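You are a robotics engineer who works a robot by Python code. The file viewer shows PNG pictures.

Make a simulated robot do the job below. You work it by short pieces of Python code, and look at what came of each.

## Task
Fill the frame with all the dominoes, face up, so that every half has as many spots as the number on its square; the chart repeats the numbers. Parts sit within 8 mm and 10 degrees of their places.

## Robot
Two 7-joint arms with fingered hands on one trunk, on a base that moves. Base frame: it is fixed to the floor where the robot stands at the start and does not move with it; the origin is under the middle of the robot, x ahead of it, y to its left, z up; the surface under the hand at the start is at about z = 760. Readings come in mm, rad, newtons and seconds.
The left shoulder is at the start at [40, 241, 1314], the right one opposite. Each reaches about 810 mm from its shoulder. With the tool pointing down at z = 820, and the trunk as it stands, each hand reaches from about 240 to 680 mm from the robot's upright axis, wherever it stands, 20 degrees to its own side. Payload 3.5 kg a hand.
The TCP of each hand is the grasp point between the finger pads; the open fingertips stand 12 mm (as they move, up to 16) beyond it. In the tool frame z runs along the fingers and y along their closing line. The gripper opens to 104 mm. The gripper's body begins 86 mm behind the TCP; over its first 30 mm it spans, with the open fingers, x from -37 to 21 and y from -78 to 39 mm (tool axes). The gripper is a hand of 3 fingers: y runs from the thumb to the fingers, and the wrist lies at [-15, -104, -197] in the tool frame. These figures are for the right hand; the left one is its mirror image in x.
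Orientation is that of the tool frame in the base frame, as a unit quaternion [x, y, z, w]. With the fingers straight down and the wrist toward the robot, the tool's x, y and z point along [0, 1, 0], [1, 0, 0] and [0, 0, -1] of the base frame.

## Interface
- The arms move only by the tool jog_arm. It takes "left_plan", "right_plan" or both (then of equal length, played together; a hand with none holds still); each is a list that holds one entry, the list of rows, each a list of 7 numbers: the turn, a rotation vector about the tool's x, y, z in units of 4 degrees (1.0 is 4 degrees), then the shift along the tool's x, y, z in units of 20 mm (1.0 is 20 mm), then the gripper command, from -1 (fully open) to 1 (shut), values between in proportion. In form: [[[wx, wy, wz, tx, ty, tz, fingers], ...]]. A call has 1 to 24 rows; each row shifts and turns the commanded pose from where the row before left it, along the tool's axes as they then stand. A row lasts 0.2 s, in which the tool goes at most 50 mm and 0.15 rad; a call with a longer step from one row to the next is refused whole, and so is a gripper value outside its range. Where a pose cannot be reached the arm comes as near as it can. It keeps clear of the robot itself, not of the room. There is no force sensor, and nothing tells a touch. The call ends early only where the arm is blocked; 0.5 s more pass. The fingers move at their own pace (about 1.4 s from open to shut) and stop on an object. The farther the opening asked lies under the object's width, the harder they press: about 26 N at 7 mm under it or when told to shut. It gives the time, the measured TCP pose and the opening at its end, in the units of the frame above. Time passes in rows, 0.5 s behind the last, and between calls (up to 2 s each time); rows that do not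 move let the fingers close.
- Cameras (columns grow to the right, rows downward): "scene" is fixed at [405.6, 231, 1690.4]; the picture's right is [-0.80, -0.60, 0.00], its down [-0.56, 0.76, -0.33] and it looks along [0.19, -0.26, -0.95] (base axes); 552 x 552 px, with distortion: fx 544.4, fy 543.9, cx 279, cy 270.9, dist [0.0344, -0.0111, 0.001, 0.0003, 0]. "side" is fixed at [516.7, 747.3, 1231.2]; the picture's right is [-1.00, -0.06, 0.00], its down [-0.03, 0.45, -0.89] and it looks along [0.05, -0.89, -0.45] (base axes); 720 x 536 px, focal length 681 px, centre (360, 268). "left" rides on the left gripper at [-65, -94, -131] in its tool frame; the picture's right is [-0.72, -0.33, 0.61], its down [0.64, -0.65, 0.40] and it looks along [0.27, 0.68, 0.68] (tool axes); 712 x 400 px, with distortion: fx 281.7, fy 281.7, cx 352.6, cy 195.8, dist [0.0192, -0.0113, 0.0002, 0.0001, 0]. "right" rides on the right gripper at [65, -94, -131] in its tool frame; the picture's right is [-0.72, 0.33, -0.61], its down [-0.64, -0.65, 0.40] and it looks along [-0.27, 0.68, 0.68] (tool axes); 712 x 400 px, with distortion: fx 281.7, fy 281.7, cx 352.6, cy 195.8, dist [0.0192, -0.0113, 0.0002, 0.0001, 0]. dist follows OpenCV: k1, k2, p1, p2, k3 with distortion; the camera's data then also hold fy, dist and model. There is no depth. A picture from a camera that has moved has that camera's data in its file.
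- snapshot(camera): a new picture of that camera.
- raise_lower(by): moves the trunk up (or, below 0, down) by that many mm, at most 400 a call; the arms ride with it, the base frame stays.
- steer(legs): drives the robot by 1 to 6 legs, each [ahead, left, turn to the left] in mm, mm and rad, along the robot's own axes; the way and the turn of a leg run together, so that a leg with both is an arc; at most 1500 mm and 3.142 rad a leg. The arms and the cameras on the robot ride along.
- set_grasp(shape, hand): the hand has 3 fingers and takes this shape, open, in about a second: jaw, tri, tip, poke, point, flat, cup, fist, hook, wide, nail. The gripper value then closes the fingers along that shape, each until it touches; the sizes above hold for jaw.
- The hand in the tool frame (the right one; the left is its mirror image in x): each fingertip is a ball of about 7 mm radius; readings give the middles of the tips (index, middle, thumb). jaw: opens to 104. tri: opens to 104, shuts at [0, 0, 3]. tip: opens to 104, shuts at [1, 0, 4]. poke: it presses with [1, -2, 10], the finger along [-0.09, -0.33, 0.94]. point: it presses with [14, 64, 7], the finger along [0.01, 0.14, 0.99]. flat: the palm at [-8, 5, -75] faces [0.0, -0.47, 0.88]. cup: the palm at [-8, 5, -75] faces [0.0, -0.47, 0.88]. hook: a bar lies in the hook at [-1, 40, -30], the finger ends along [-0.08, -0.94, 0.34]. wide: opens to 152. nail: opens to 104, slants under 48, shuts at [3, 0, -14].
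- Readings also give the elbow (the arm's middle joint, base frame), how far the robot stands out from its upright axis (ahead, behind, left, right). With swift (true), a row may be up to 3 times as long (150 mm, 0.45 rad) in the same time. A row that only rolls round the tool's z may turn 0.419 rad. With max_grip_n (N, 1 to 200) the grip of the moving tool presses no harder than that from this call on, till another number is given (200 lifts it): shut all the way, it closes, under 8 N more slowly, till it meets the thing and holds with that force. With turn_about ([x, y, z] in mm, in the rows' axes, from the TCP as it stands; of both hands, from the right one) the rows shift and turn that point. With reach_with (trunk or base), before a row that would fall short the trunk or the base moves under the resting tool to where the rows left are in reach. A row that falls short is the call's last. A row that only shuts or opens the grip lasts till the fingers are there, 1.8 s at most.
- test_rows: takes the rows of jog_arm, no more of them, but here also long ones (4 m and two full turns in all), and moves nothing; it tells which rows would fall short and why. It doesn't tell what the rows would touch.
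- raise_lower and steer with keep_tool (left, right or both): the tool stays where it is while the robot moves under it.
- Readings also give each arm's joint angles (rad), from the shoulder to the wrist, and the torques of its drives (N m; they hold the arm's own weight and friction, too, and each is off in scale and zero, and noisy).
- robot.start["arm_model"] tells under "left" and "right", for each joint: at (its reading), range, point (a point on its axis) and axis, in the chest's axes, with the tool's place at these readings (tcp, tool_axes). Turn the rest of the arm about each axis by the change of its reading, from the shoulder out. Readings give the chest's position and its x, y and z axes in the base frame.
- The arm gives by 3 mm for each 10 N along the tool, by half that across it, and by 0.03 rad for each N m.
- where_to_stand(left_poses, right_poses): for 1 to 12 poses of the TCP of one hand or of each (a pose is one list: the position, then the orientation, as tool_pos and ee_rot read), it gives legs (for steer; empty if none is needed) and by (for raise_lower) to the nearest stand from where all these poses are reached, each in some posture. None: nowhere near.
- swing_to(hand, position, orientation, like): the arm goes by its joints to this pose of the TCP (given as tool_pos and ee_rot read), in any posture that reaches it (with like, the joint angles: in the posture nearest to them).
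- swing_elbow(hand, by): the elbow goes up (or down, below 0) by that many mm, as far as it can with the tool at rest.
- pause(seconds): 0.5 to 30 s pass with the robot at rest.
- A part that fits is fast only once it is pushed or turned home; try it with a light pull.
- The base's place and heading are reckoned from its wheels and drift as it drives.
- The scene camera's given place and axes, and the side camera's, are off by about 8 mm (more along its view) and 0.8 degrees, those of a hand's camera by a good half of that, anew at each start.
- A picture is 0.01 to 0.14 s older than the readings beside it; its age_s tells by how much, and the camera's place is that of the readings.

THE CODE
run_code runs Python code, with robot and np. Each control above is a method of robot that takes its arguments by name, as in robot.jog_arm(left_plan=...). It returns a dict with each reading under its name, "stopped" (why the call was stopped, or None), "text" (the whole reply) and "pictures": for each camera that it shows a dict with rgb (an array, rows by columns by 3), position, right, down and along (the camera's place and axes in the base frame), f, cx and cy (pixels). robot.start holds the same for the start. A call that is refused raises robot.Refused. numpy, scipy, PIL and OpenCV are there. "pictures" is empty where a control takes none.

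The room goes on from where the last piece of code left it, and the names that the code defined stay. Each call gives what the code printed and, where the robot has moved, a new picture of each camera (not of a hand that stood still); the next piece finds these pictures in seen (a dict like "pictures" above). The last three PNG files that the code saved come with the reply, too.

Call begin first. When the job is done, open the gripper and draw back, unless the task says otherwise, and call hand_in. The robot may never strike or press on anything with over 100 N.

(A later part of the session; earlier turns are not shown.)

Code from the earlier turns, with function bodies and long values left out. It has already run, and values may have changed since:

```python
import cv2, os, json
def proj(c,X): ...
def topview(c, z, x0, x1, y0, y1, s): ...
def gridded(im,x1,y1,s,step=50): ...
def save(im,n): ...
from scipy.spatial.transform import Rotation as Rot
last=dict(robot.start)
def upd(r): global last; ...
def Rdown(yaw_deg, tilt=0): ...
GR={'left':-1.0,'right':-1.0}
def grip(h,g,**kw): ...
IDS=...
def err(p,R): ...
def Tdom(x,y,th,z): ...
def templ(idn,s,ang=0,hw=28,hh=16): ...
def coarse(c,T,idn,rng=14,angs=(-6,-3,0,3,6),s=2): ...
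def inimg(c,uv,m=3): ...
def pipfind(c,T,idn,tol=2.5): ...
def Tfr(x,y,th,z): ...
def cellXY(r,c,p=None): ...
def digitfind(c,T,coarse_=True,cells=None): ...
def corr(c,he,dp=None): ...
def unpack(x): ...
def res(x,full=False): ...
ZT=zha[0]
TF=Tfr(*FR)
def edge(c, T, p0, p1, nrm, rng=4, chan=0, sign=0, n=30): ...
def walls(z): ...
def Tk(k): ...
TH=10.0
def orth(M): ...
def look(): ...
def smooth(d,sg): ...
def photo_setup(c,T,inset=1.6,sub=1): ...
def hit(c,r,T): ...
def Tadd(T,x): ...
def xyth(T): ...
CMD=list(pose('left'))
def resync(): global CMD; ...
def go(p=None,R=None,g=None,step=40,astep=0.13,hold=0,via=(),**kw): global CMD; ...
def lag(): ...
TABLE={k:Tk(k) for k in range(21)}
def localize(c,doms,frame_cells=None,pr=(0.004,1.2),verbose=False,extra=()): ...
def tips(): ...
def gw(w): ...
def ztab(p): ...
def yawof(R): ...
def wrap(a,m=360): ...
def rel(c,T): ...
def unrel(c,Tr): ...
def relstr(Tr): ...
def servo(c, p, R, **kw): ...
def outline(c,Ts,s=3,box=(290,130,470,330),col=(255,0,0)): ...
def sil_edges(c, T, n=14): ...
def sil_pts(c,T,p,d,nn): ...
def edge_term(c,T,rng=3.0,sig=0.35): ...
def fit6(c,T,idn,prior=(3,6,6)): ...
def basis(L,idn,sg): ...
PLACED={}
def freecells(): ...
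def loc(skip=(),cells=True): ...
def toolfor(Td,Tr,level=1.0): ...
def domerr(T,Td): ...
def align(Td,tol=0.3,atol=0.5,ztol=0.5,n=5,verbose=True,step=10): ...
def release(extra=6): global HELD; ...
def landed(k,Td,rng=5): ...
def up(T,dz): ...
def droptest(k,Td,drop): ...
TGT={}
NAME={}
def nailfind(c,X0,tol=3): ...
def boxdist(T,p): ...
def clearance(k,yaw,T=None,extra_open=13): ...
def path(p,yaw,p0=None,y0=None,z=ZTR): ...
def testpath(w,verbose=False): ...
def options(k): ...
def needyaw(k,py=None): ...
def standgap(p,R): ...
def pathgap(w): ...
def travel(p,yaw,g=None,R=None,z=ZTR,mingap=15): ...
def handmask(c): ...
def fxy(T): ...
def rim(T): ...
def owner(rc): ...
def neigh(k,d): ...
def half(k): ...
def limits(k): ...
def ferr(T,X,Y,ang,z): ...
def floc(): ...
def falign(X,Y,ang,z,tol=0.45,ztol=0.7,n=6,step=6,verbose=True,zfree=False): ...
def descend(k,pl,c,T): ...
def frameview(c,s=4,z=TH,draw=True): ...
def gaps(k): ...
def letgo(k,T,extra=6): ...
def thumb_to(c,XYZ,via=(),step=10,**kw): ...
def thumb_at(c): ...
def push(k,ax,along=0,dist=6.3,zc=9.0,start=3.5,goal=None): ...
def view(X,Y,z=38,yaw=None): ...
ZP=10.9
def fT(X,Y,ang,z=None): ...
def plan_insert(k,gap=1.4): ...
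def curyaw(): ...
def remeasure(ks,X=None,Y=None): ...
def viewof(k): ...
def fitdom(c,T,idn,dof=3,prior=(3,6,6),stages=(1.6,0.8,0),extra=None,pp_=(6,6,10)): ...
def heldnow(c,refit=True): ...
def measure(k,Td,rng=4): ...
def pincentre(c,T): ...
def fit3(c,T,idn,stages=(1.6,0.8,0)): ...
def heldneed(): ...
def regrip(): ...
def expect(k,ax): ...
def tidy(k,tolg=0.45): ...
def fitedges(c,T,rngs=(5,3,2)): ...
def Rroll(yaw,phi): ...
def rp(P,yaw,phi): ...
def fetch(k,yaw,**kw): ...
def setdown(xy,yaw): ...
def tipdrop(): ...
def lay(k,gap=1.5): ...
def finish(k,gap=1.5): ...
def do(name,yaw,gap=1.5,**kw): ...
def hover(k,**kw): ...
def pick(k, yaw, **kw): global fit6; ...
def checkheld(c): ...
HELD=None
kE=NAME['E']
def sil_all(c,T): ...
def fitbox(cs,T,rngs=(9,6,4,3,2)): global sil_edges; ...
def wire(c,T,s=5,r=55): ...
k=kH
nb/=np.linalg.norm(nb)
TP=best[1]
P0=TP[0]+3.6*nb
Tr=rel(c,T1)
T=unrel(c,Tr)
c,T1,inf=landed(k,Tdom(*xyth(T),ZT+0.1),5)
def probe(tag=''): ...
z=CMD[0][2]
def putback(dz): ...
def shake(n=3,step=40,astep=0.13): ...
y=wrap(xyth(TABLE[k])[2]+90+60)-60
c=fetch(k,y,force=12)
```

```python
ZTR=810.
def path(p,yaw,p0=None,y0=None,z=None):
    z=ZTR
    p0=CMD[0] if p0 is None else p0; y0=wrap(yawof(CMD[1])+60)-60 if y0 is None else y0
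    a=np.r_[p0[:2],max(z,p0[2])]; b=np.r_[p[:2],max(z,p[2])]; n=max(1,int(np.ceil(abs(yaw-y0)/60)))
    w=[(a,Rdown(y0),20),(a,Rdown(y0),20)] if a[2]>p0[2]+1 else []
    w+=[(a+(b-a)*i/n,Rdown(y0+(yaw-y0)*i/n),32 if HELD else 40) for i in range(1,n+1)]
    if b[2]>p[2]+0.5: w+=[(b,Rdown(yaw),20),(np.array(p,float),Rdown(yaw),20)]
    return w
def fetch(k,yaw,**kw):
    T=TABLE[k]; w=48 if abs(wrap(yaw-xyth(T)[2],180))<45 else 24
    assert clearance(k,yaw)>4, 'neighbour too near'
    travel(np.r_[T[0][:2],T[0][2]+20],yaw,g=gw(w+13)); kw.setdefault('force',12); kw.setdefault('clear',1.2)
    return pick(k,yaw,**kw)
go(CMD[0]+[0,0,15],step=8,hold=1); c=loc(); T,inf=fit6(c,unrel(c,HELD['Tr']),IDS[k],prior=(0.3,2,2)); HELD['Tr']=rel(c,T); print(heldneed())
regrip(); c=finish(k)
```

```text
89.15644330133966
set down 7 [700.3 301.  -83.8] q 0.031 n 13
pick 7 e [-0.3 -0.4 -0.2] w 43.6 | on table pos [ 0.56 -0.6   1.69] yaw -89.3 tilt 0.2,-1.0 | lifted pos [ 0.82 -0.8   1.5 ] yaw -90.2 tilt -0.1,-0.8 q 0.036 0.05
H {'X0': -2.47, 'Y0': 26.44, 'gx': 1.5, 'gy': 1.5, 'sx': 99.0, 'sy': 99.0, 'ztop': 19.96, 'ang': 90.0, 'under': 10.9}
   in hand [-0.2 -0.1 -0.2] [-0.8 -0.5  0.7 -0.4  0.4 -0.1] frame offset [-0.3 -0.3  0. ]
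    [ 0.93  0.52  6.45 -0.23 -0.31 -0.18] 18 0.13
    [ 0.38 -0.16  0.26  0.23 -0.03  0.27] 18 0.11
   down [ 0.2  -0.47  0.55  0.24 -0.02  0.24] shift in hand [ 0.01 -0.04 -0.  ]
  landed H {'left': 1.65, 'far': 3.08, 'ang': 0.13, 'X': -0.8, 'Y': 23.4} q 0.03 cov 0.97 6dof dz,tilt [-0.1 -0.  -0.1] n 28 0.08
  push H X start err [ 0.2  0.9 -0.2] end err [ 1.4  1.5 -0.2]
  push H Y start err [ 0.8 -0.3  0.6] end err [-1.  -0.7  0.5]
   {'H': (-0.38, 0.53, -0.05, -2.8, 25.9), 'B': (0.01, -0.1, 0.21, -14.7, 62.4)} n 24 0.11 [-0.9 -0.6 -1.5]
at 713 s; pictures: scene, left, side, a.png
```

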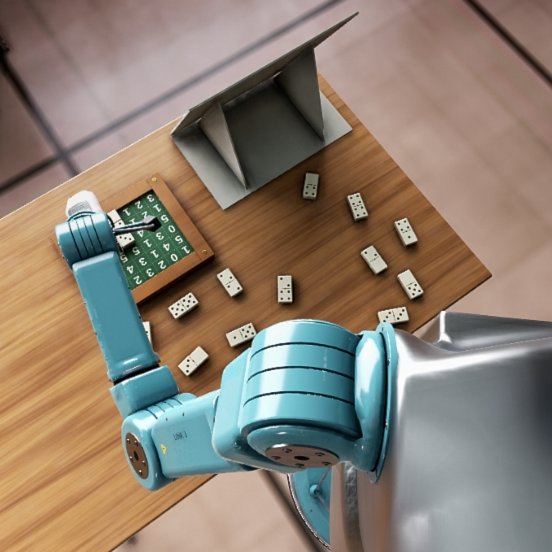

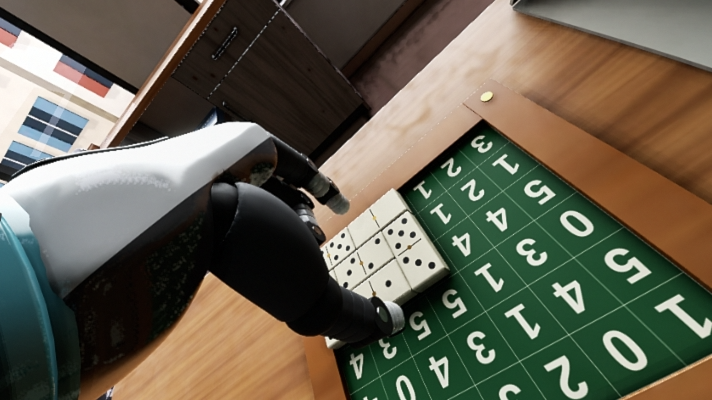

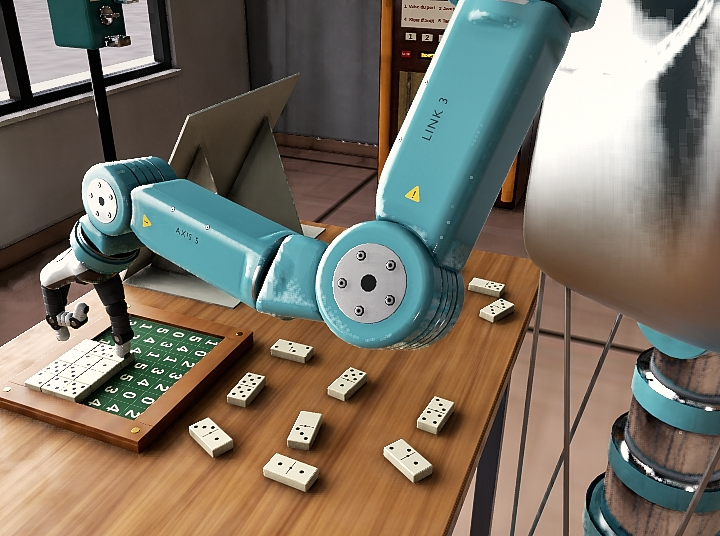

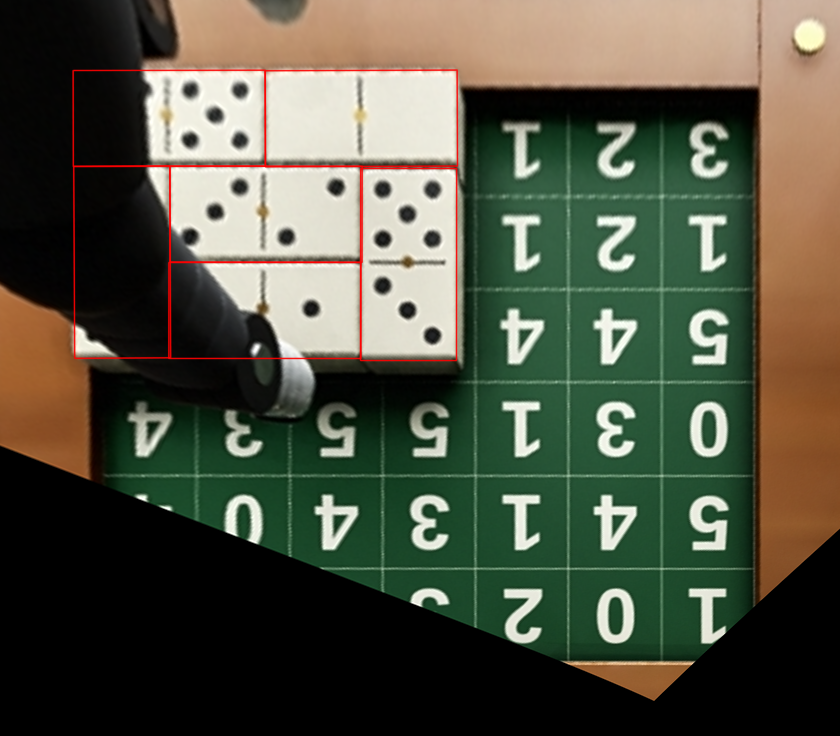

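```python
c=do('C',-23.4); c=do('D',-19.8)
```

```text
pick 15 e [ 0.2 -0.6 -0.1] w 42.1 | on table pos [ 0.13 -2.    1.69] yaw 90.0 tilt 0.3,-1.0 | lifted pos [ 0.08 -2.06  1.63] yaw 89.7 tilt 0.6,-0.4 q 0.051 0.11
C {'X0': 21.37, 'Y0': 50.3, 'gx': 1.5, 'gy': 1.5, 'sx': 99.0, 'sy': 99.0, 'ztop': 14.46, 'ang': -90.0, 'under': 5.0}
   in hand [ 0.2  0.2 -0.1] [ 0.3  0.3  0.1 -0.2 -0.4  0.1] frame offset [-0.6 -0.3  0.5]
    [ 0.7   0.67  3.92 -0.1  -0.23 -0.02] 21 0.13
    [-0.21 -0.68  0.6   0.52 -0.24 -0.08] 19 0.11
    [ 0.55  0.06  0.36  0.03 -0.27  0.01] 21 0.12
   down [ 1.34  0.37  1.18  0.   -0.21 -0.09] shift in hand [-0.01 -0.   -0.  ]
    [ 1.34  0.37  1.17  0.01 -0.21 -0.09] 20 0.14
    [-0.26  0.02  0.3   0.01  0.43  0.01] 20 0.13
  landed C {'left': 0.21, 'far': 1.89, 'ang': 0.26, 'X': 21.6, 'Y': 48.4} q 0.019 cov 0.97 6dof dz,tilt [-0.5  1.3  0.6] n 21 0.11
  push C Y start err [0.1 0.6 0.1] end err [ 0.2 -0.4 -0.3]
   {'C': (0.0, -0.18, 0.04, 21.4, 50.5)} n 19 0.13 [-0.2  0.2 -0.2]
pick 18 e [-0.5  0.3 -0.1] w 41.7 | on table pos [-0.03 -1.84  1.6 ] yaw 90.4 tilt 0.3,-0.9 | lifted pos [ 0.31 -1.82  1.51] yaw 89.4 tilt 0.5,-0.9 q 0.067 0.09
D {'X0': 45.39, 'Y0': 50.3, 'gx': 1.5, 'gy': 1.5, 'sx': 99.0, 'sy': 99.0, 'ztop': 14.47, 'ang': -90.0, 'under': 5.0}
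   in hand [ 0.1  0.1 -0.1] [ 0.2  0.2  0.2 -0.  -0.2 -0. ] frame offset [-1.1  2.3 -0.2]
    [ 1.5   0.85  5.63 -0.28 -0.39  0.02] 26 0.13
    [-0.33  0.16 -0.07  0.25  0.03 -0.27] 23 0.17
   down [-1.01  0.5   0.6   0.23  0.01 -0.24] shift in hand [-0. -0. -0.]
    [-1.01  0.51  0.59  0.23  0.01 -0.23] 24 0.12
    [-0.01  0.03  0.51  0.22  0.02 -0.27] 24 0.11
  landed D {'left': 0.27, 'far': 1.29, 'ang': 0.58, 'X': 45.7, 'Y': 49.0} q 0.024 cov 0.97 6dof dz,tilt [0.2 0.6 0. ] n 17 0.13
  push D Y start err [-0.5  0.4  0.2] end err [-0.8 -0.8 -0.4]
   {'D': (0.25, 0.52, 0.51, 45.6, 49.8)} n 18 0.1 [ 0.3  0.7 -0.9]
at 756 s; pictures: scene, left, side, a.png
```

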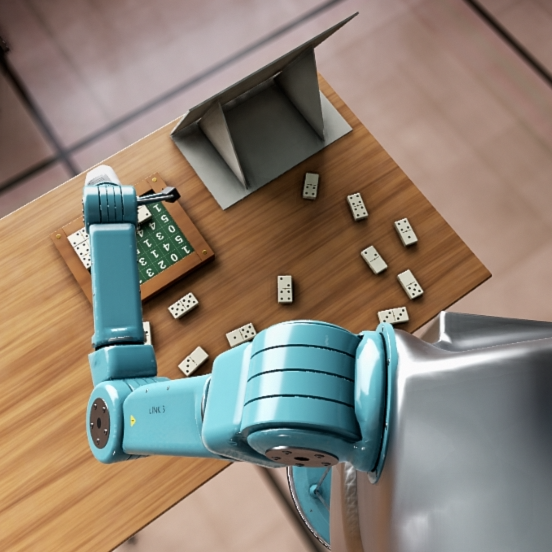

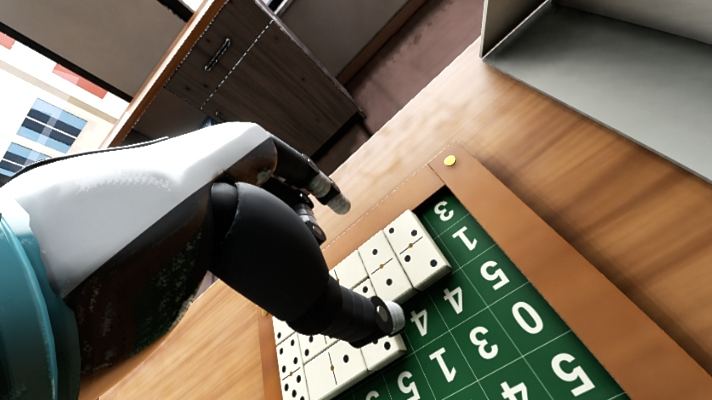

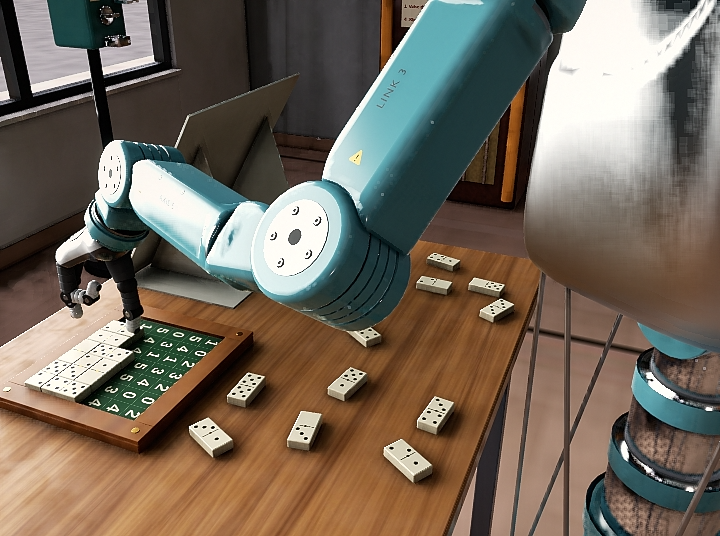

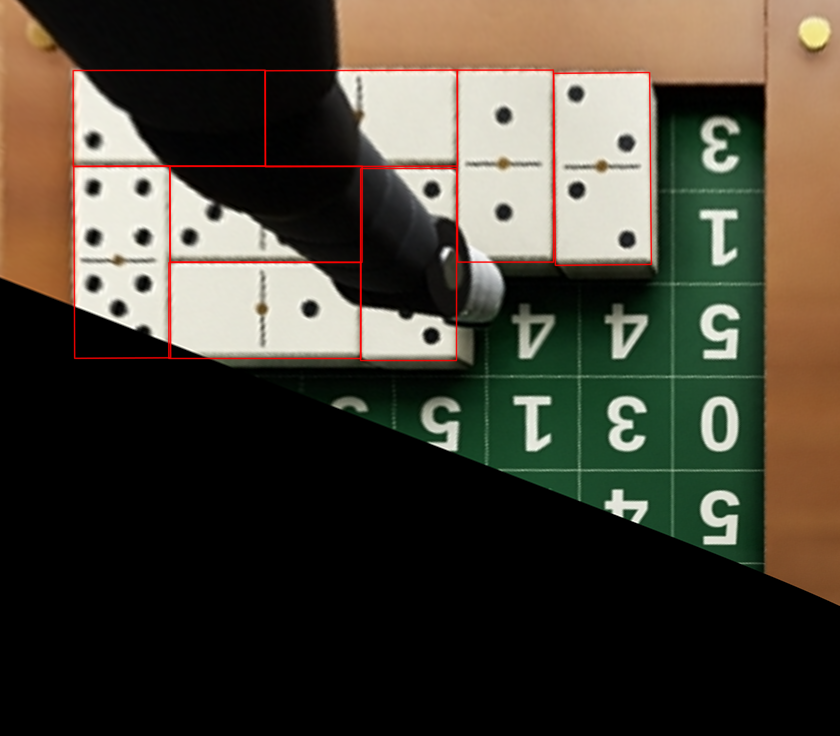

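```python
def plan_insert(k,gap=1.5):
    hx,hy=half(k); l,r,f,n=limits(k)
    sx=99 if r is None else r-l-2*hx; sy=99 if n is None else f-n-2*hy
    under=ZP if any(j in PLACED for j in neigh(k,(-1,0))|neigh(k,(1,0))) else 5.0
    return dict(X0=l+hx,Y0=f-hy,gx=gap+0.2 if r is None else sx/2,gy=gap if n is None else min(1.6,sy*0.4),sx=sx,sy=sy,ztop=under+0.0+tipdrop(),ang=TGT[k]['ang'],under=under)
c=do('E',-45); save(frameview(c),'b.png'); c=do('M',-37)
```

```text
pick 20 e [-0.3 -0.4 -0.3] w 42.1 | on table pos [ 0.12 -1.36  1.33] yaw 89.8 tilt 0.1,-0.7 | lifted pos [ 0.13 -1.36  1.35] yaw 89.5 tilt 0.6,-0.1 q 0.038 0.1
E {'X0': 69.84, 'Y0': 50.3, 'gx': 2.33, 'gy': 1.5, 'sx': 4.66, 'sy': 99.0, 'ztop': 14.8, 'ang': -90.0, 'under': 5.0}
held fit poor 0.16650348391191216
[ 0.  0. -0. -0. -0. -0.] [  4.612   6.34    1.565  -7.949  19.87  -11.391] {'q': 0.31202675799350416, 'cov': np.float64(0.2556731686652005), 'x': array([-1.64 ,  1.123, -4.513,  0.519, -4.54 ,  6.347]), 'sd': array([0.074, 0.088, 0.548, 0.187, 1.079, 1.376]), 'co': array([ 0.814, -0.556, -0.791,  0.122,  0.549,  0.315,  1.907,  0.611, -0.199]), 'n': 648, 'erms': 1.8891129694746458, 'ne': 14} 0.1
Traceback (most recent call last):
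  File "code52", line 11, in finish
    c=lay(k,gap)
  File "code52", line 4, in lay
    pl,c,T=hover(k,gap=gap); checkheld(c); c,T,e=descend(k,pl,c,T)
           ~~~~~^^^^^^^^^^^
  File "code54", line 19, in hover
    c=floc(); d3,d=checkheld(c); print('   in hand',d3[[0,1,5]].round(1),d.round(1),'frame offset',c['dp'][3:].round(1))
                   ~~~~~~~~~^^^
  File "code55", line 6, in checkheld
    print(d3,d,inf,last['left_gripper_width']); raise RuntimeError('moved in hand')
                                                ^^^^^^^^^^^^^^^^^^^^^^^^^^^^^^^^^^^
RuntimeError: moved in hand
at 767 s; pictures: scene, left, side
```

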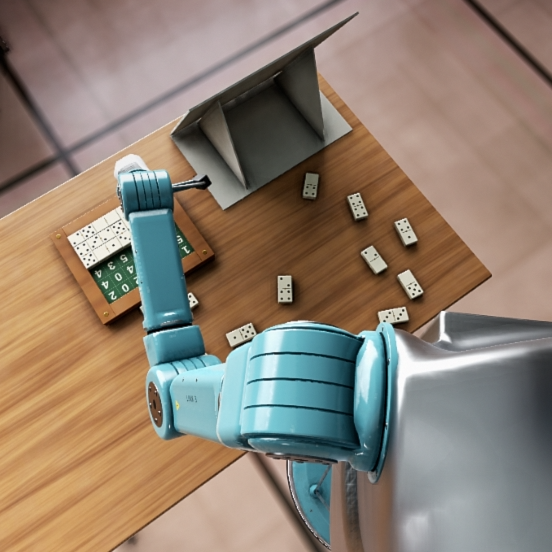

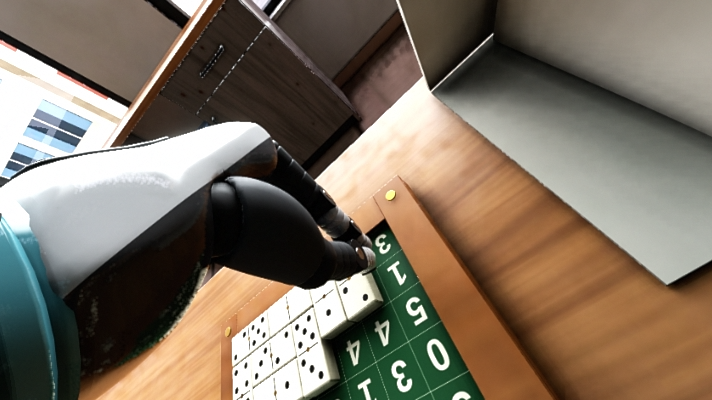

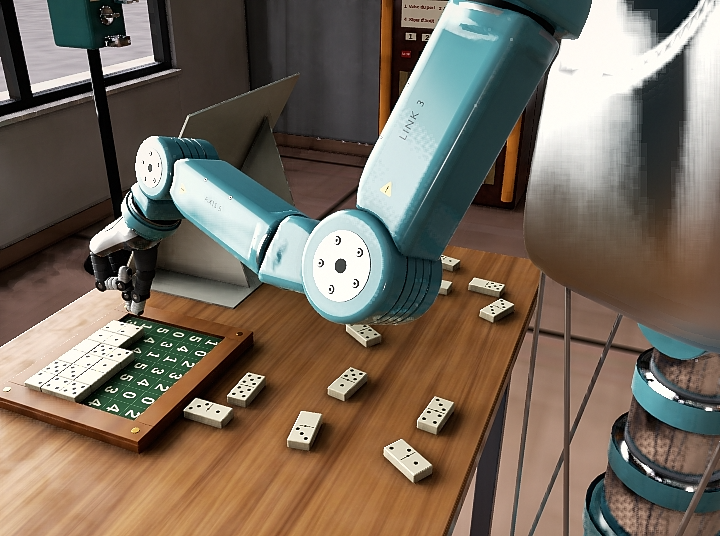

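```python
HELD=None; ZTR=835.
def glide(p,R,g=None,v=18,w=0.08):
    # straight move in eased pieces, each its own call
    p0,R0=CMD; p=np.array(p,float); rv=(R0.inv()*R).as_rotvec(); L=max(np.linalg.norm(p-p0)/v,np.linalg.norm(rv)/w)
    if L<0.02 and g is None: return
    m=max(1,int(np.ceil(L/19)))
    for j in range(m):
        Lj=L/m; n=int(np.ceil(Lj))+(3 if Lj>3 else 1); sp=np.minimum(np.minimum(np.arange(1,n+1),np.arange(n,0,-1)),4.0); s=(j+np.cumsum(sp)/sp.sum())/m
        ws=[(p0+(p-p0)*t,R0*Rot.from_rotvec(rv*t),50) for t in s]
        go(ws[-1][0],ws[-1][1],g=g,via=ws[:-1],step=50,astep=0.149,hold=1 if n<24 else 0)
def travel(p,yaw,g=None,R=None,z=None,mingap=15):
    p=np.array(p,float); w=path(p,yaw); v,wv=(16,0.075) if HELD else (26,0.11)
    if pathgap(w)<mingap: raise RuntimeError(f'too near the chart {pathgap(w):.0f}')
    if not testpath(w,True): raise RuntimeError('not in reach')
    if CMD[0][2]<ZTR-1: glide(np.r_[CMD[0][:2],ZTR],CMD[1],v=12)
    y0=curyaw(); a=CMD[0].copy(); b=np.r_[p[:2],max(ZTR,p[2])]; n=max(1,int(np.ceil(abs(yaw-y0)/140)))
    for i in range(1,n+1): glide(a+(b-a)*i/n,(Rdown(y0+(yaw-y0)*i/n) if R is None or i<n else R),g=g,v=v,w=wv)
    if b[2]>p[2]+0.5: glide(p,CMD[1],v=10)
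travel((720,200,835),-30,g=gw(90)); c=loc(); k=kE
best=(9,)
for th in range(130,200,10):
    sc,T1=coarse(c,Tdom(712,165,th,ZT),IDS[k],rng=20,angs=(-3,3))
    if -sc<best[0]: best=(-sc,T1)
T1,inf=fitdom(c,best[1],IDS[k]); TABLE[k]=T1; print(xyth(T1),inf['q'],fxy(T1),needyaw(k),options(k))
for j in(NAME['O'],NAME['N']): print(xyth(fitdom(c,TABLE[j],IDS[j])[0]),xyth(TABLE[j]))
save(gridded(topview(c,771.6,640,800,80,260,4),800,260,4,20),'a.png')
```

```text
[716.759 167.915 160.198] 0.02547377901211709 [ -35.188 -129.393  -90.162   -0.998] -19.801941069077145 [(np.float64(-199.8), 'ends', 22.3, True), (np.float64(-109.8), 'sides', -2.5, True), (np.float64(-19.8), 'ends', 22.3, True), (np.float64(70.2), 'sides', -2.5, True)]
[ 684.064  124.561 -107.566] [ 684.052  124.545 -107.556]
[ 609.996  189.666 -100.268] [ 610.007  189.677 -100.235]
at 773 s; pictures: scene, left, side, a.png
```

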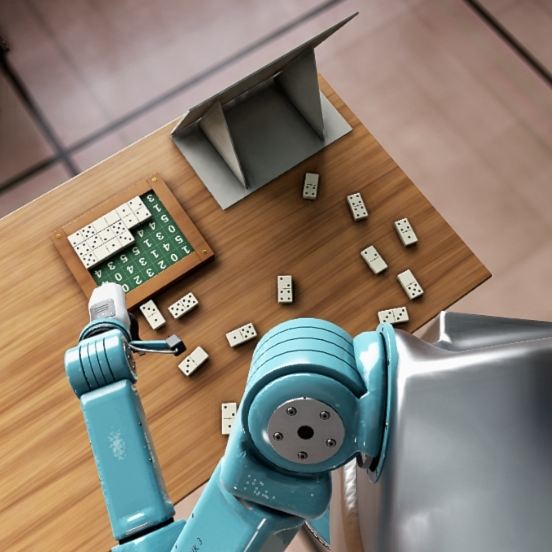

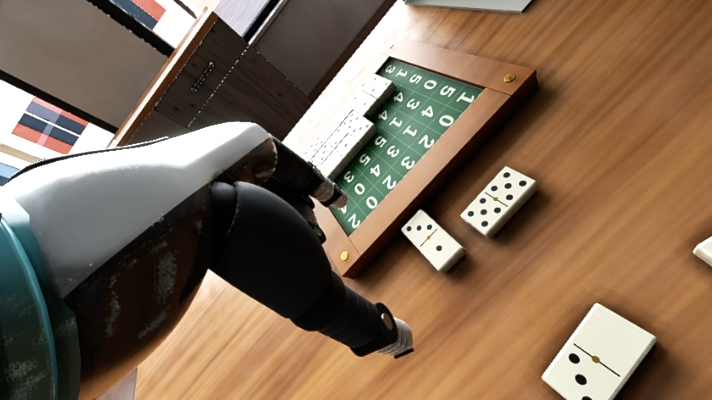

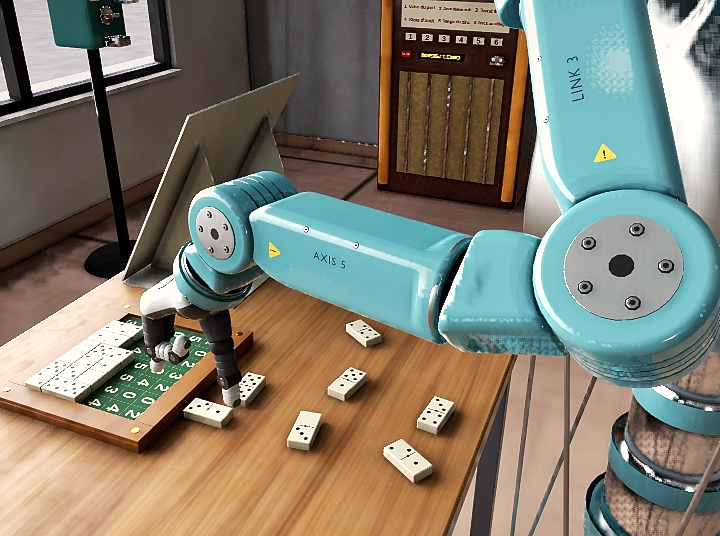

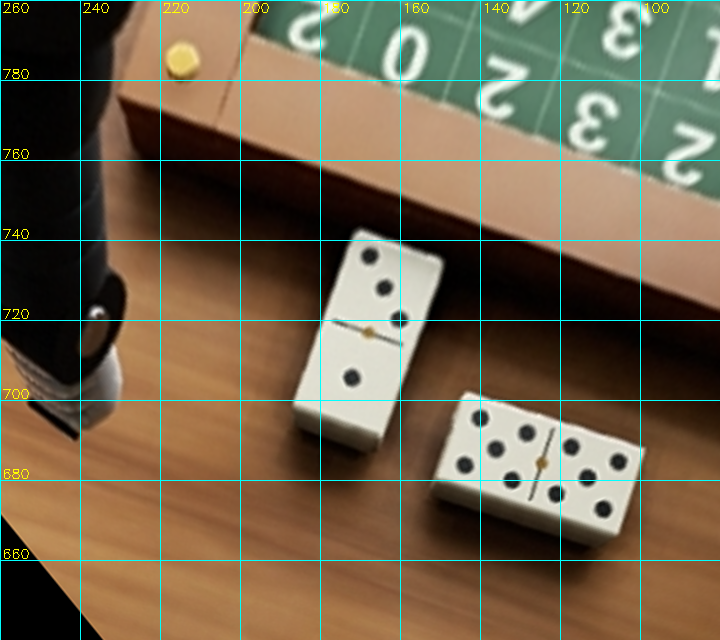

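```python
def framedist(p):
    l=TF[1].T@(np.r_[p[:2],TF[0][2]]-TF[0]); return np.hypot(max(abs(l[0])-111.5,0),max(abs(l[1])-99.5,0))
def clearance(k,yaw,T=None,extra_open=13):
    T=T or TABLE[k]; w=48 if abs(wrap(yaw-xyth(T)[2],180))<45 else 24; d=np.array([np.cos(np.radians(yaw)),np.sin(np.radians(yaw)),0])
    q=[T[0]+d*s*((w+extra_open)/2+7.5+e) for s in(-1,1) for e in(0,3)]
    return min([boxdist(T2,x)-7.5 for j,T2 in TABLE.items() if j!=k for x in q]+[framedist(x)-7.5 for x in q])
def do(name,yaw,gap=1.5,**kw):
    k=NAME[name]; T=TABLE[k]
    if T[0][1]<20 or T[0][0]<520: travel((620,110,ZTR),np.clip(yaw,-110,-30))
    y=yaw+wrap(xyth(T)[2]-yaw,90); fetch(k,y,**kw); regrip(); return finish(k,gap)
c=do('M',-37)
```

```text
pick 10 e [0.3 0.1 0.1] w 41.2 | on table pos [-0.27 -1.98  1.82] yaw 89.9 tilt -0.1,-1.0 | lifted pos [-0.24 -1.92  1.89] yaw 89.7 tilt 0.2,-0.6 q 0.07 0.19
M {'X0': -74.65, 'Y0': -21.57, 'gx': 1.7, 'gy': 1.5, 'sx': 99.0, 'sy': 99.0, 'ztop': 20.04, 'ang': -90.0, 'under': 10.9}
   in hand [ 0.1 -0.  -0.2] [ 0.2  0.1  0.1 -0.1 -0.3 -0.1] frame offset [-0.8 -1.3 -0.4]
    [ 0.86  0.43  4.9  -0.32 -0.33  0.12] 46 0.1
    [-0.22  0.37 -0.07  0.2   0.09 -0.18] 46 0.11
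   down [-0.42  0.64  0.38  0.17  0.12 -0.19] shift in hand [ 0. -0. -0.]
  landed M {'left': 0.06, 'far': 0.69, 'ang': 0.05, 'X': -74.6, 'Y': -22.3} q 0.028 cov 0.97 6dof dz,tilt [-0.5  0.1  0.1] n 51 0.13
  push M Y start err [ 0.3 -0.1  0.6] end err [-0.4 -1.9  0.8]
   {'M': (0.0, 0.81, 0.02, -74.6, -22.3), 'F': (0.04, -0.14, -0.04, -74.6, 26.5)} n 41 0.07 [-0.6 -0.1  0.2]
  push M Y start err [0.  0.5 0.6] end err [ 0.5  0.2 -0.8]
   {'M': (0.15, -0.11, 0.27, -74.5, -21.4), 'F': (-0.02, -0.14, 0.03, -74.7, 26.5)} n 41 0.08 [ 0.   0.4 -0.6]
at 815 s; pictures: scene, left, side, a.png
```

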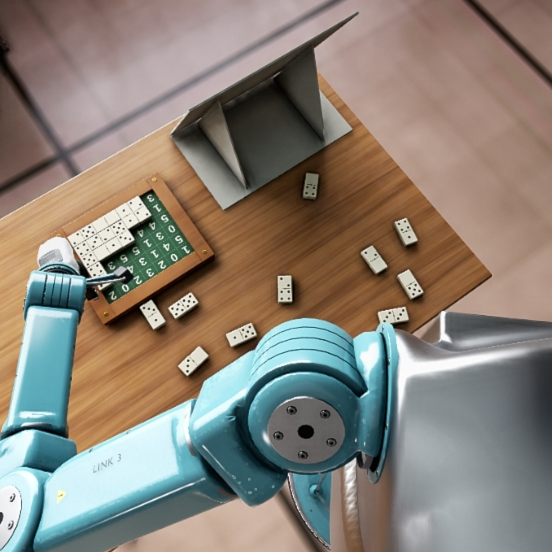

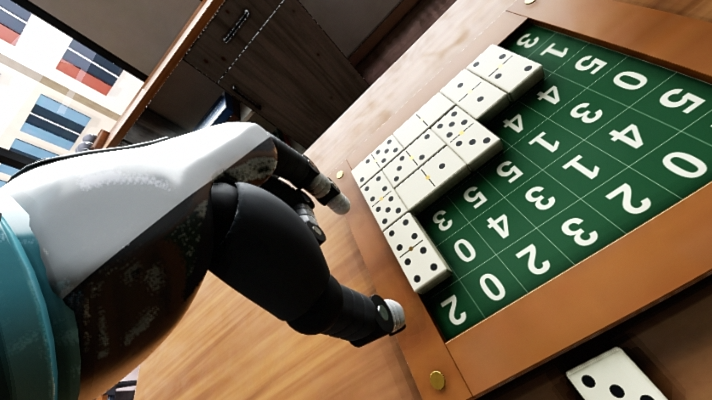

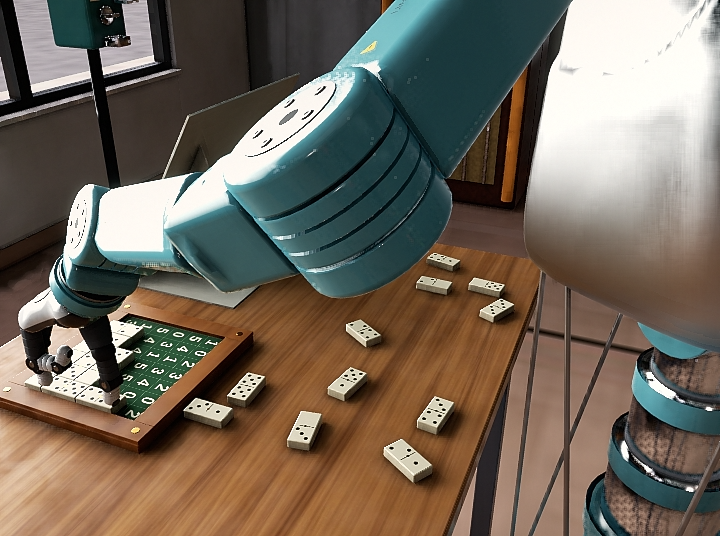

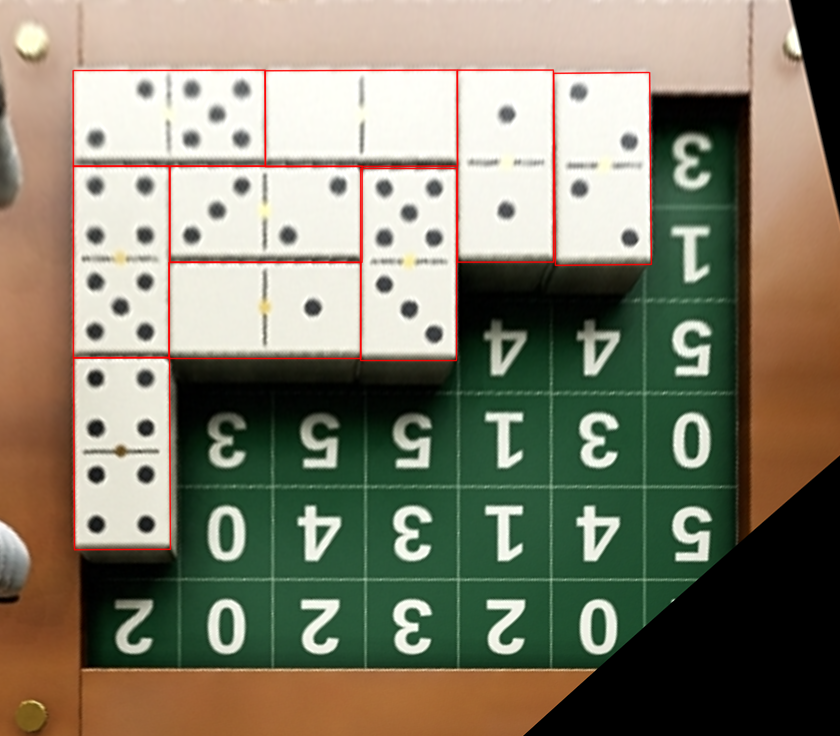

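```python
c=do('N',-10.2,gap=1.7); c=do('O',-17.6,gap=1.6)
```

```text
pick 14 e [ 0.7 -0.3  0.4] w 19.0 | on table pos [ 0.58 -2.2   1.65] yaw 179.6 tilt 0.2,-2.0 | lifted pos [ 0.45 -2.48  1.4 ] yaw 179.1 tilt 0.8,-0.7 q 0.065 0.12
set down 14 [699.5 300.5 160.7] q 0.016 n 9
pick 14 e [ 0.4 -0.3  0.3] w 42.8 | on table pos [ 0.01 -1.86  2.  ] yaw 89.4 tilt -0.1,-0.8 | lifted pos [ 0.03 -1.88  2.01] yaw 89.0 tilt 1.5,-0.9 q 0.051 0.16
N {'X0': -50.39, 'Y0': -21.61, 'gx': 1.9, 'gy': 1.7, 'sx': 99.0, 'sy': 99.0, 'ztop': 19.31, 'ang': -90.0, 'under': 10.9}
   in hand [ 0.   0.  -0.2] [-0.   0.1 -0.1 -0.1  0.2  0.1] frame offset [-1.1 -0.3  0.2]
    [ 0.9   1.57  4.81 -0.38 -0.2   0.09] 44 0.08
    [-0.76 -0.64 -0.42  0.17 -0.17  0.1 ] 41 0.08
    [ 0.75 -0.17  0.53  0.13  0.27 -0.18] 42 0.08
    [ 0.04  0.22  0.35  0.13 -0.14  0.07] 41 0.09
   down [-0.23  0.44  0.8   0.15 -0.17  0.01] shift in hand [ 0.01 -0.04 -0.  ]
  landed N {'left': 2.18, 'far': 2.05, 'ang': 4.92, 'X': -48.2, 'Y': -23.7} q 0.02 cov 0.97 6dof dz,tilt [-0.5  0.4  0.6] n 56 0.1
  push N X start err [ 0.6 -0.3  0.7] end err [-0.2 -0.1  0.1]
  push N Y start err [-0.7  0.3  0.2] end err [ 1.1 -1.7 -0.9]
   {'N': (0.05, -0.19, 0.49, -50.3, -21.5), 'I': (-0.06, -0.02, 0.33, -38.7, 14.5)} n 53 0.11 [-1.2  0.4 -0.5]
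pick 19 e [ 0.2  0.5 -0.1] w 21.7 | on table pos [-0.52 -1.7   1.69] yaw 178.9 tilt -0.1,-1.9 | lifted pos [-0.58 -1.79  1.53] yaw 179.0 tilt -0.2,-2.3 q 0.072 0.23
O {'X0': -14.33, 'Y0': -10.14, 'gx': 1.8, 'gy': 1.6, 'sx': 99.0, 'sy': 99.0, 'ztop': 19.6, 'ang': 0.0, 'under': 10.9}
held fit poor 0.13704917541641118
[ 0. -0.  0. -0. -0.  0.] [ -1.271   2.405   0.085  -5.921 -10.672  -8.171] {'q': 0.12596252005420994, 'cov': np.float64(0.2149447889838768), 'x': array([ 0.493, -0.351, -1.824, -0.008, -0.425, -3.027]), 'sd': array([0.216, 0.338, 0.548, 0.197, 0.384, 0.743]), 'co': array([-0.171,  2.932,  0.954,  0.187, -0.   , -1.854, -0.805, -0.317,  0.03 ]), 'n': 341, 'erms': 0.7475964110947938, 'ne': 6} 0.0
Traceback (most recent call last):
  File "code52", line 11, in finish
    c=lay(k,gap)
  File "code52", line 4, in lay
    pl,c,T=hover(k,gap=gap); checkheld(c); c,T,e=descend(k,pl,c,T)
           ~~~~~^^^^^^^^^^^
  File "code54", line 19, in hover
    c=floc(); d3,d=checkheld(c); print('   in hand',d3[[0,1,5]].round(1),d.round(1),'frame offset',c['dp'][3:].round(1))
                   ~~~~~~~~~^^^
  File "code55", line 6, in checkheld
    print(d3,d,inf,last['left_gripper_width']); raise RuntimeError('moved in hand')
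                                                ^^^^^^^^^^^^^^^^^^^^^^^^^^^^^^^^^^^
RuntimeError: moved in hand
at 892 s; pictures: scene, left, side, a.png
```

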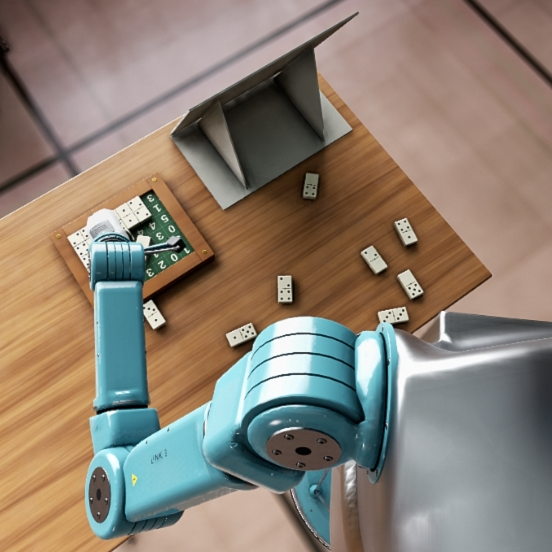

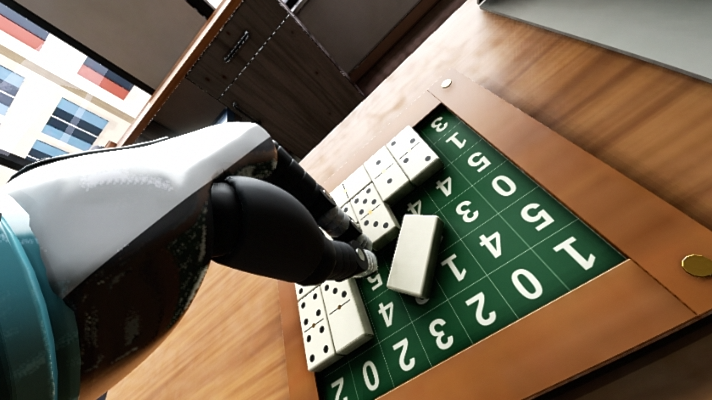

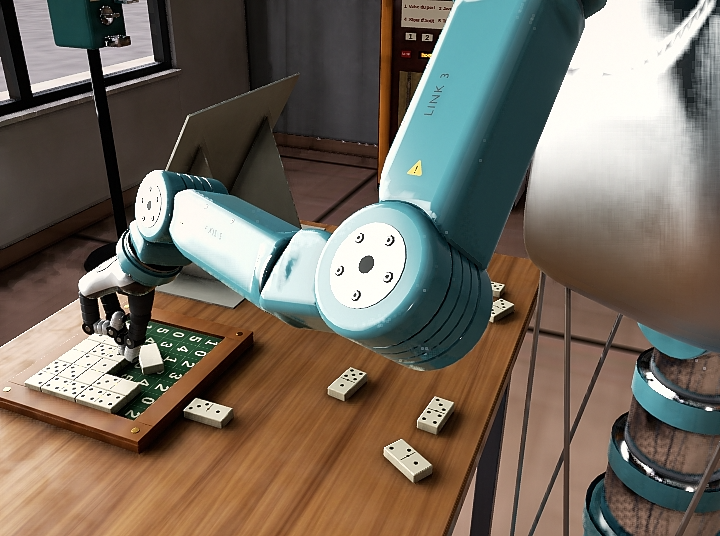

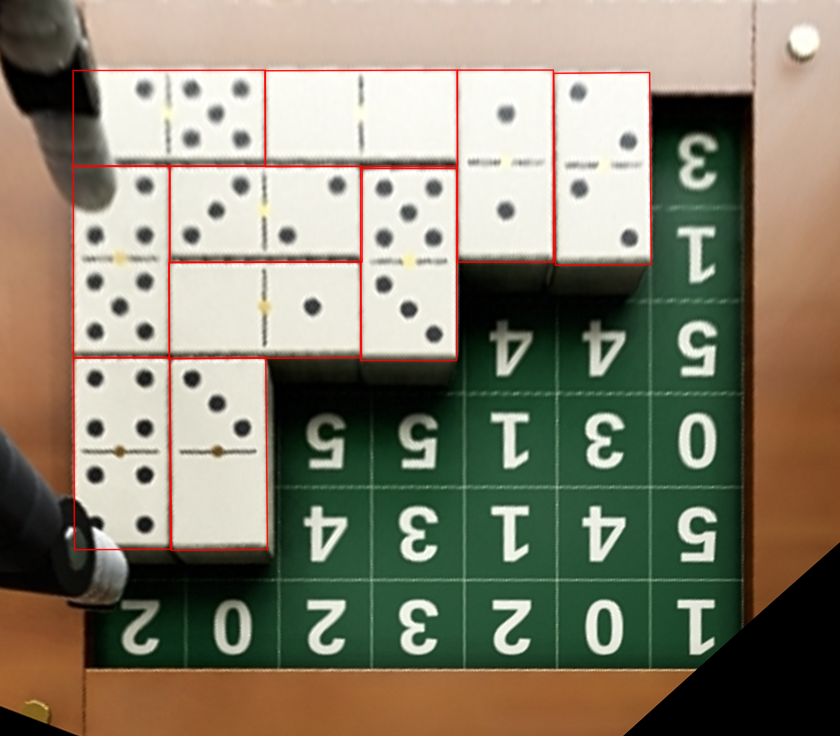

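```python
HELD=None; kO=NAME['O']
view(-50,0,55); c=floc(); T,e,n=fitedges(c,fT(24,-8,45),(10,7,5,3,2)); print(fxy(T),e,n); TO=T
c=remeasure([NAME[n] for n in 'HCD']); im=frameview(c); save(np.hstack([im,cv2.resize(wire(c,TO),(736,736))]),'a.png')
travel((640,250,835),-20)
r=upd(robot.set_grasp(shape='jaw',hand='left')); GR['left']=-1
for w in(61,48,37,24):
    grip('left',gw(w)); go(hold=2); print(w,last['left_gripper_width'],tips().ravel())
```

```text
[23.188 -4.079 49.627 10.9  ] 0.8973084707782211 35
   {'H': (-0.38, -0.1, 0.09, -2.8, 26.5), 'C': (0.01, -0.09, 0.07, 21.4, 50.4), 'D': (0.22, 0.58, 0.51, 45.6, 49.7)} n 36 0.1 [ 0.  -0.5 -1.1]
61 61.4 [ -5.9  37.1   4.7  10.4  38.2   3.6   0.3 -37.4   3.6]
48 48.0 [ -5.7  32.1   4.3  10.9  30.8   3.8  -0.2 -32.    2.9]
37 38.0 [ -5.8  25.3   4.3  10.7  25.8   3.6   0.4 -26.8   3. ]
24 24.7 [ -6.4  18.8   4.4  10.9  19.3   3.4   0.4 -18.4   2. ]
at 907 s; pictures: scene, left, side, a.png
```

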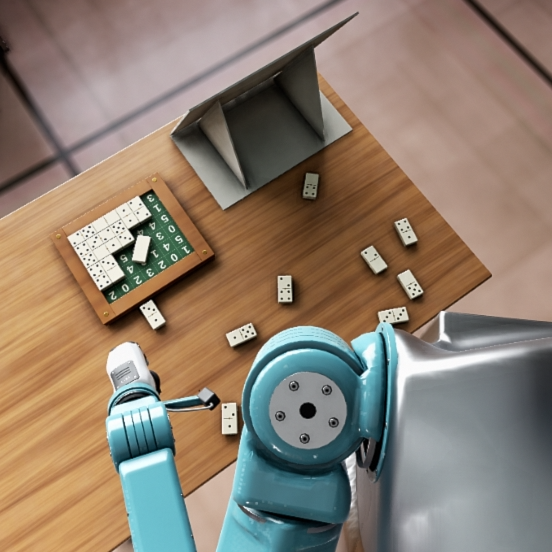

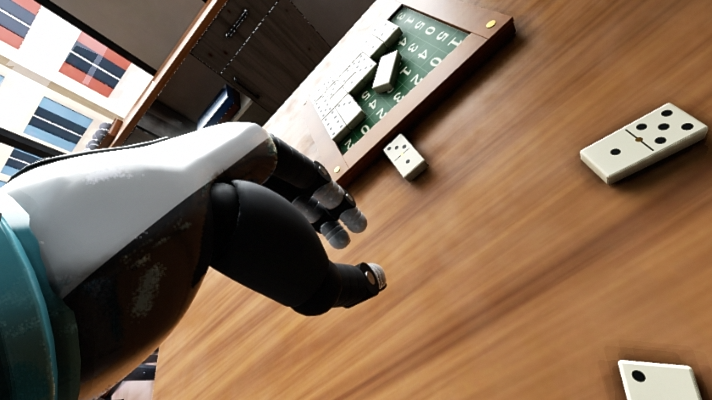

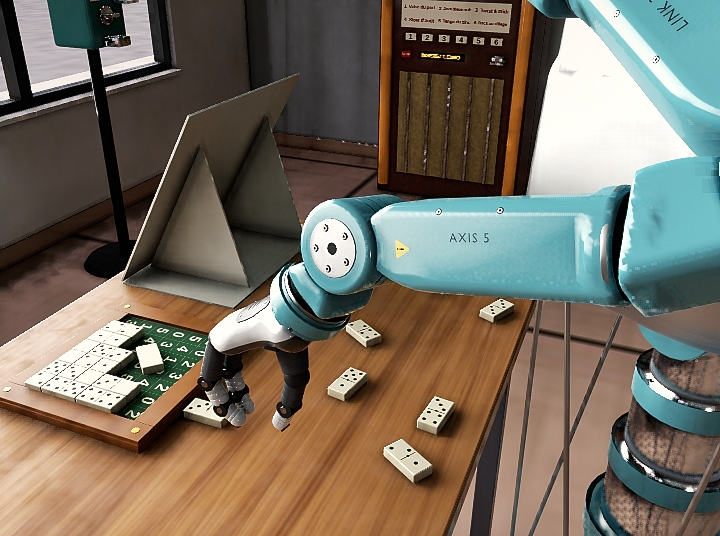

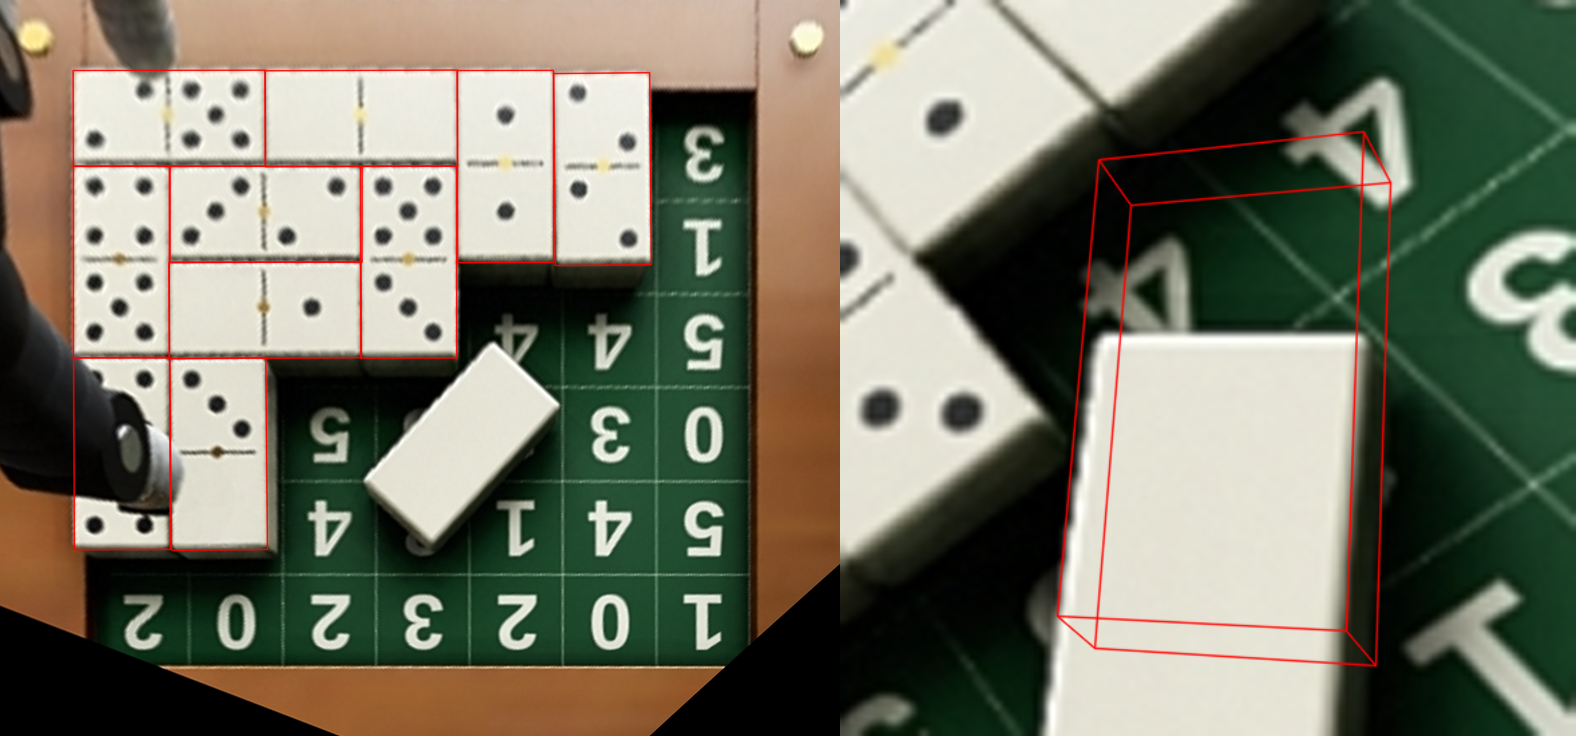

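```python
TO,e,n=fitedges(c,fT(10.3,-18.3,48),(5,3,2)); print(fxy(TO),e,n)
def _hm(c):
    t=tips(); m=np.zeros((400,712),np.uint8); L=[(t[2],np.array([0,-0.5,-0.86]),9.5),(t[0],np.array([0,0.5,-0.86]),7.5)]
    if last['left_shape']=='jaw': L.append((t[1],np.array([0,0.5,-0.86]),7.5))
    for p,dirn,r in L:
        for s_ in np.arange(0,45,3):
            X=c['tp']+c['tR']@(p+dirn*s_); uv=proj(c,X); d=np.linalg.norm(X-c['position']); rr=r+(2.5 if s_>10 else 0)
            cv2.circle(m,tuple(int(v) for v in np.round(uv)),int(c['f']*rr/d*1.05+1),1,-1)
    return m>0
def gripoff(): return np.array([2.0,-1.0,0]) if last['left_shape']=='jaw' else np.array([0,-1.5,0])
def clearance(k,yaw,T=None,extra_open=13):
    T=T or TABLE[k]; w=48 if abs(wrap(yaw-xyth(T)[2],180))<45 else 24; M=Rdown(yaw).as_matrix(); h=(w+extra_open)/2+7.5
    q=[T[0]+M@[x,s*(h+e),0] for x,s in((-8,1),(9,1),(-2,-1)) for e in(0,3)]
    return min([boxdist(T2,x)-7.5 for j,T2 in TABLE.items() if j!=k for x in q]+[framedist(x)-7.5 for x in q])
def pick(k,yaw,clear=1.2,force=12,extra_open=13):
    global HELD
    T=TABLE[k]; ends=abs(wrap(yaw-xyth(T)[2],180))<45; w=48 if ends else 24; tilt=1 if ends else 2
    zt=T[0][2]-TH
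    c=loc(skip=(k,))
    if c['n']<6: c=loc()
    sc,T1=coarse(c,T,IDS[k],rng=4,angs=(-3,0,3)); T1,inf=fitdom(c,T1,IDS[k])
    if inf['q']>0.08 or np.linalg.norm(T1[0]-T[0])>4 or inf['co'][4]>-0.25: print('pick: odd fit',k,sc,inf,T1[0]-T[0]); raise RuntimeError
    yaw=yaw+wrap(xyth(T1)[2]-yaw,90); R=Rdown(yaw,tilt); TABLE[k]=T=T1
    pg=np.r_[T[0][:2],zt+10.6+clear]-Rdown(yaw).apply(gripoff())
    servo(c,pg+[0,0,3],R,step=8,hold=1); c=loc(); servo(c,pg,R,hold=1)
    for att in range(3):
        for it in range(3):
            c=loc(); e=c['tp']-pg
            if (-0.9<e[2]<0.5 and np.hypot(*e[:2])<0.9) or it==2: break
            servo(c,c['tp']-0.8*e,R,hold=1)
        grip('left',1,max_grip_n=force); go(hold=1); T_=TABLE.pop(k)
        c=loc(); T2,inf=fit3(c,T,IDS[k]); Tr0=rel(c,T2)
        if Tr0[0][2]<2.8 and inf['q']<0.11: break
        print('  pinch too high',relstr(Tr0),inf['q']); grip('left',gw(w+extra_open)); go(hold=1); TABLE[k]=T=T2; pg[2]-=0.5; servo(c,pg,R,hold=1)
    else: raise RuntimeError('no good pinch')
    go(CMD[0]+[0,0,24],step=8,hold=1)
    c=loc(); T3,inf=fit6(c,unrel(c,Tr0),IDS[k],prior=(0.1,1,1)); Tr=rel(c,T3)
    print(f'pick {k} e',e.round(1),'w',last['left_gripper_width'],'| on table',relstr(Tr0),'| lifted',relstr(Tr),'q',round(inf['q'],3),round(inf.get('erms',9),2))
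    HELD=dict(k=k,Tr=Tr,w=w,c=c)
    if inf['q']>0.1 or last['left_gripper_width']<w-9 or abs(domerr(Tr,Tr0)[3:]).max()>4: raise RuntimeError('pick looks wrong')
    return c
def probe(tag=''):
    c=loc(); T,inf=fit6(c,unrel(c,HELD['Tr']),IDS[HELD['k']],prior=(1,5,5)); print(tag,round(last['time'],1),domerr(rel(c,T),HELD['Tr']).round(1),'q',round(inf['q'],3),'w',last['left_gripper_width'],tips().ravel()); return inf['q']<0.11 and last['left_gripper_width']>HELD['w']-10
k=NAME['T']; print(options(k)); c=fetch(k,-119.5); print(tips().ravel()); save(outline(c,[unrel(c,HELD['Tr'])],5),'a.png')
```

```text
[ 10.556 -18.842  47.125  10.9  ] 0.15026956682373607 57
[(np.float64(-119.5), 'ends', 36.0, True), (np.float64(-29.5), 'sides', 61.4, False), (np.float64(60.5), 'ends', 39.1, False)]
pick 13 e [-0.3 -0.2  0.2] w 43.6 | on table pos [ 2.13 -1.46  1.79] yaw -89.7 tilt -0.1,-1.3 | lifted pos [ 2.06 -1.56  1.67] yaw -89.7 tilt -0.4,-1.0 q 0.031 0.25
[ -5.6  28.2   4.8  11.2  28.5   2.5  -0.1 -29.5   3. ]
at 917 s; pictures: scene, left, side, a.png
```

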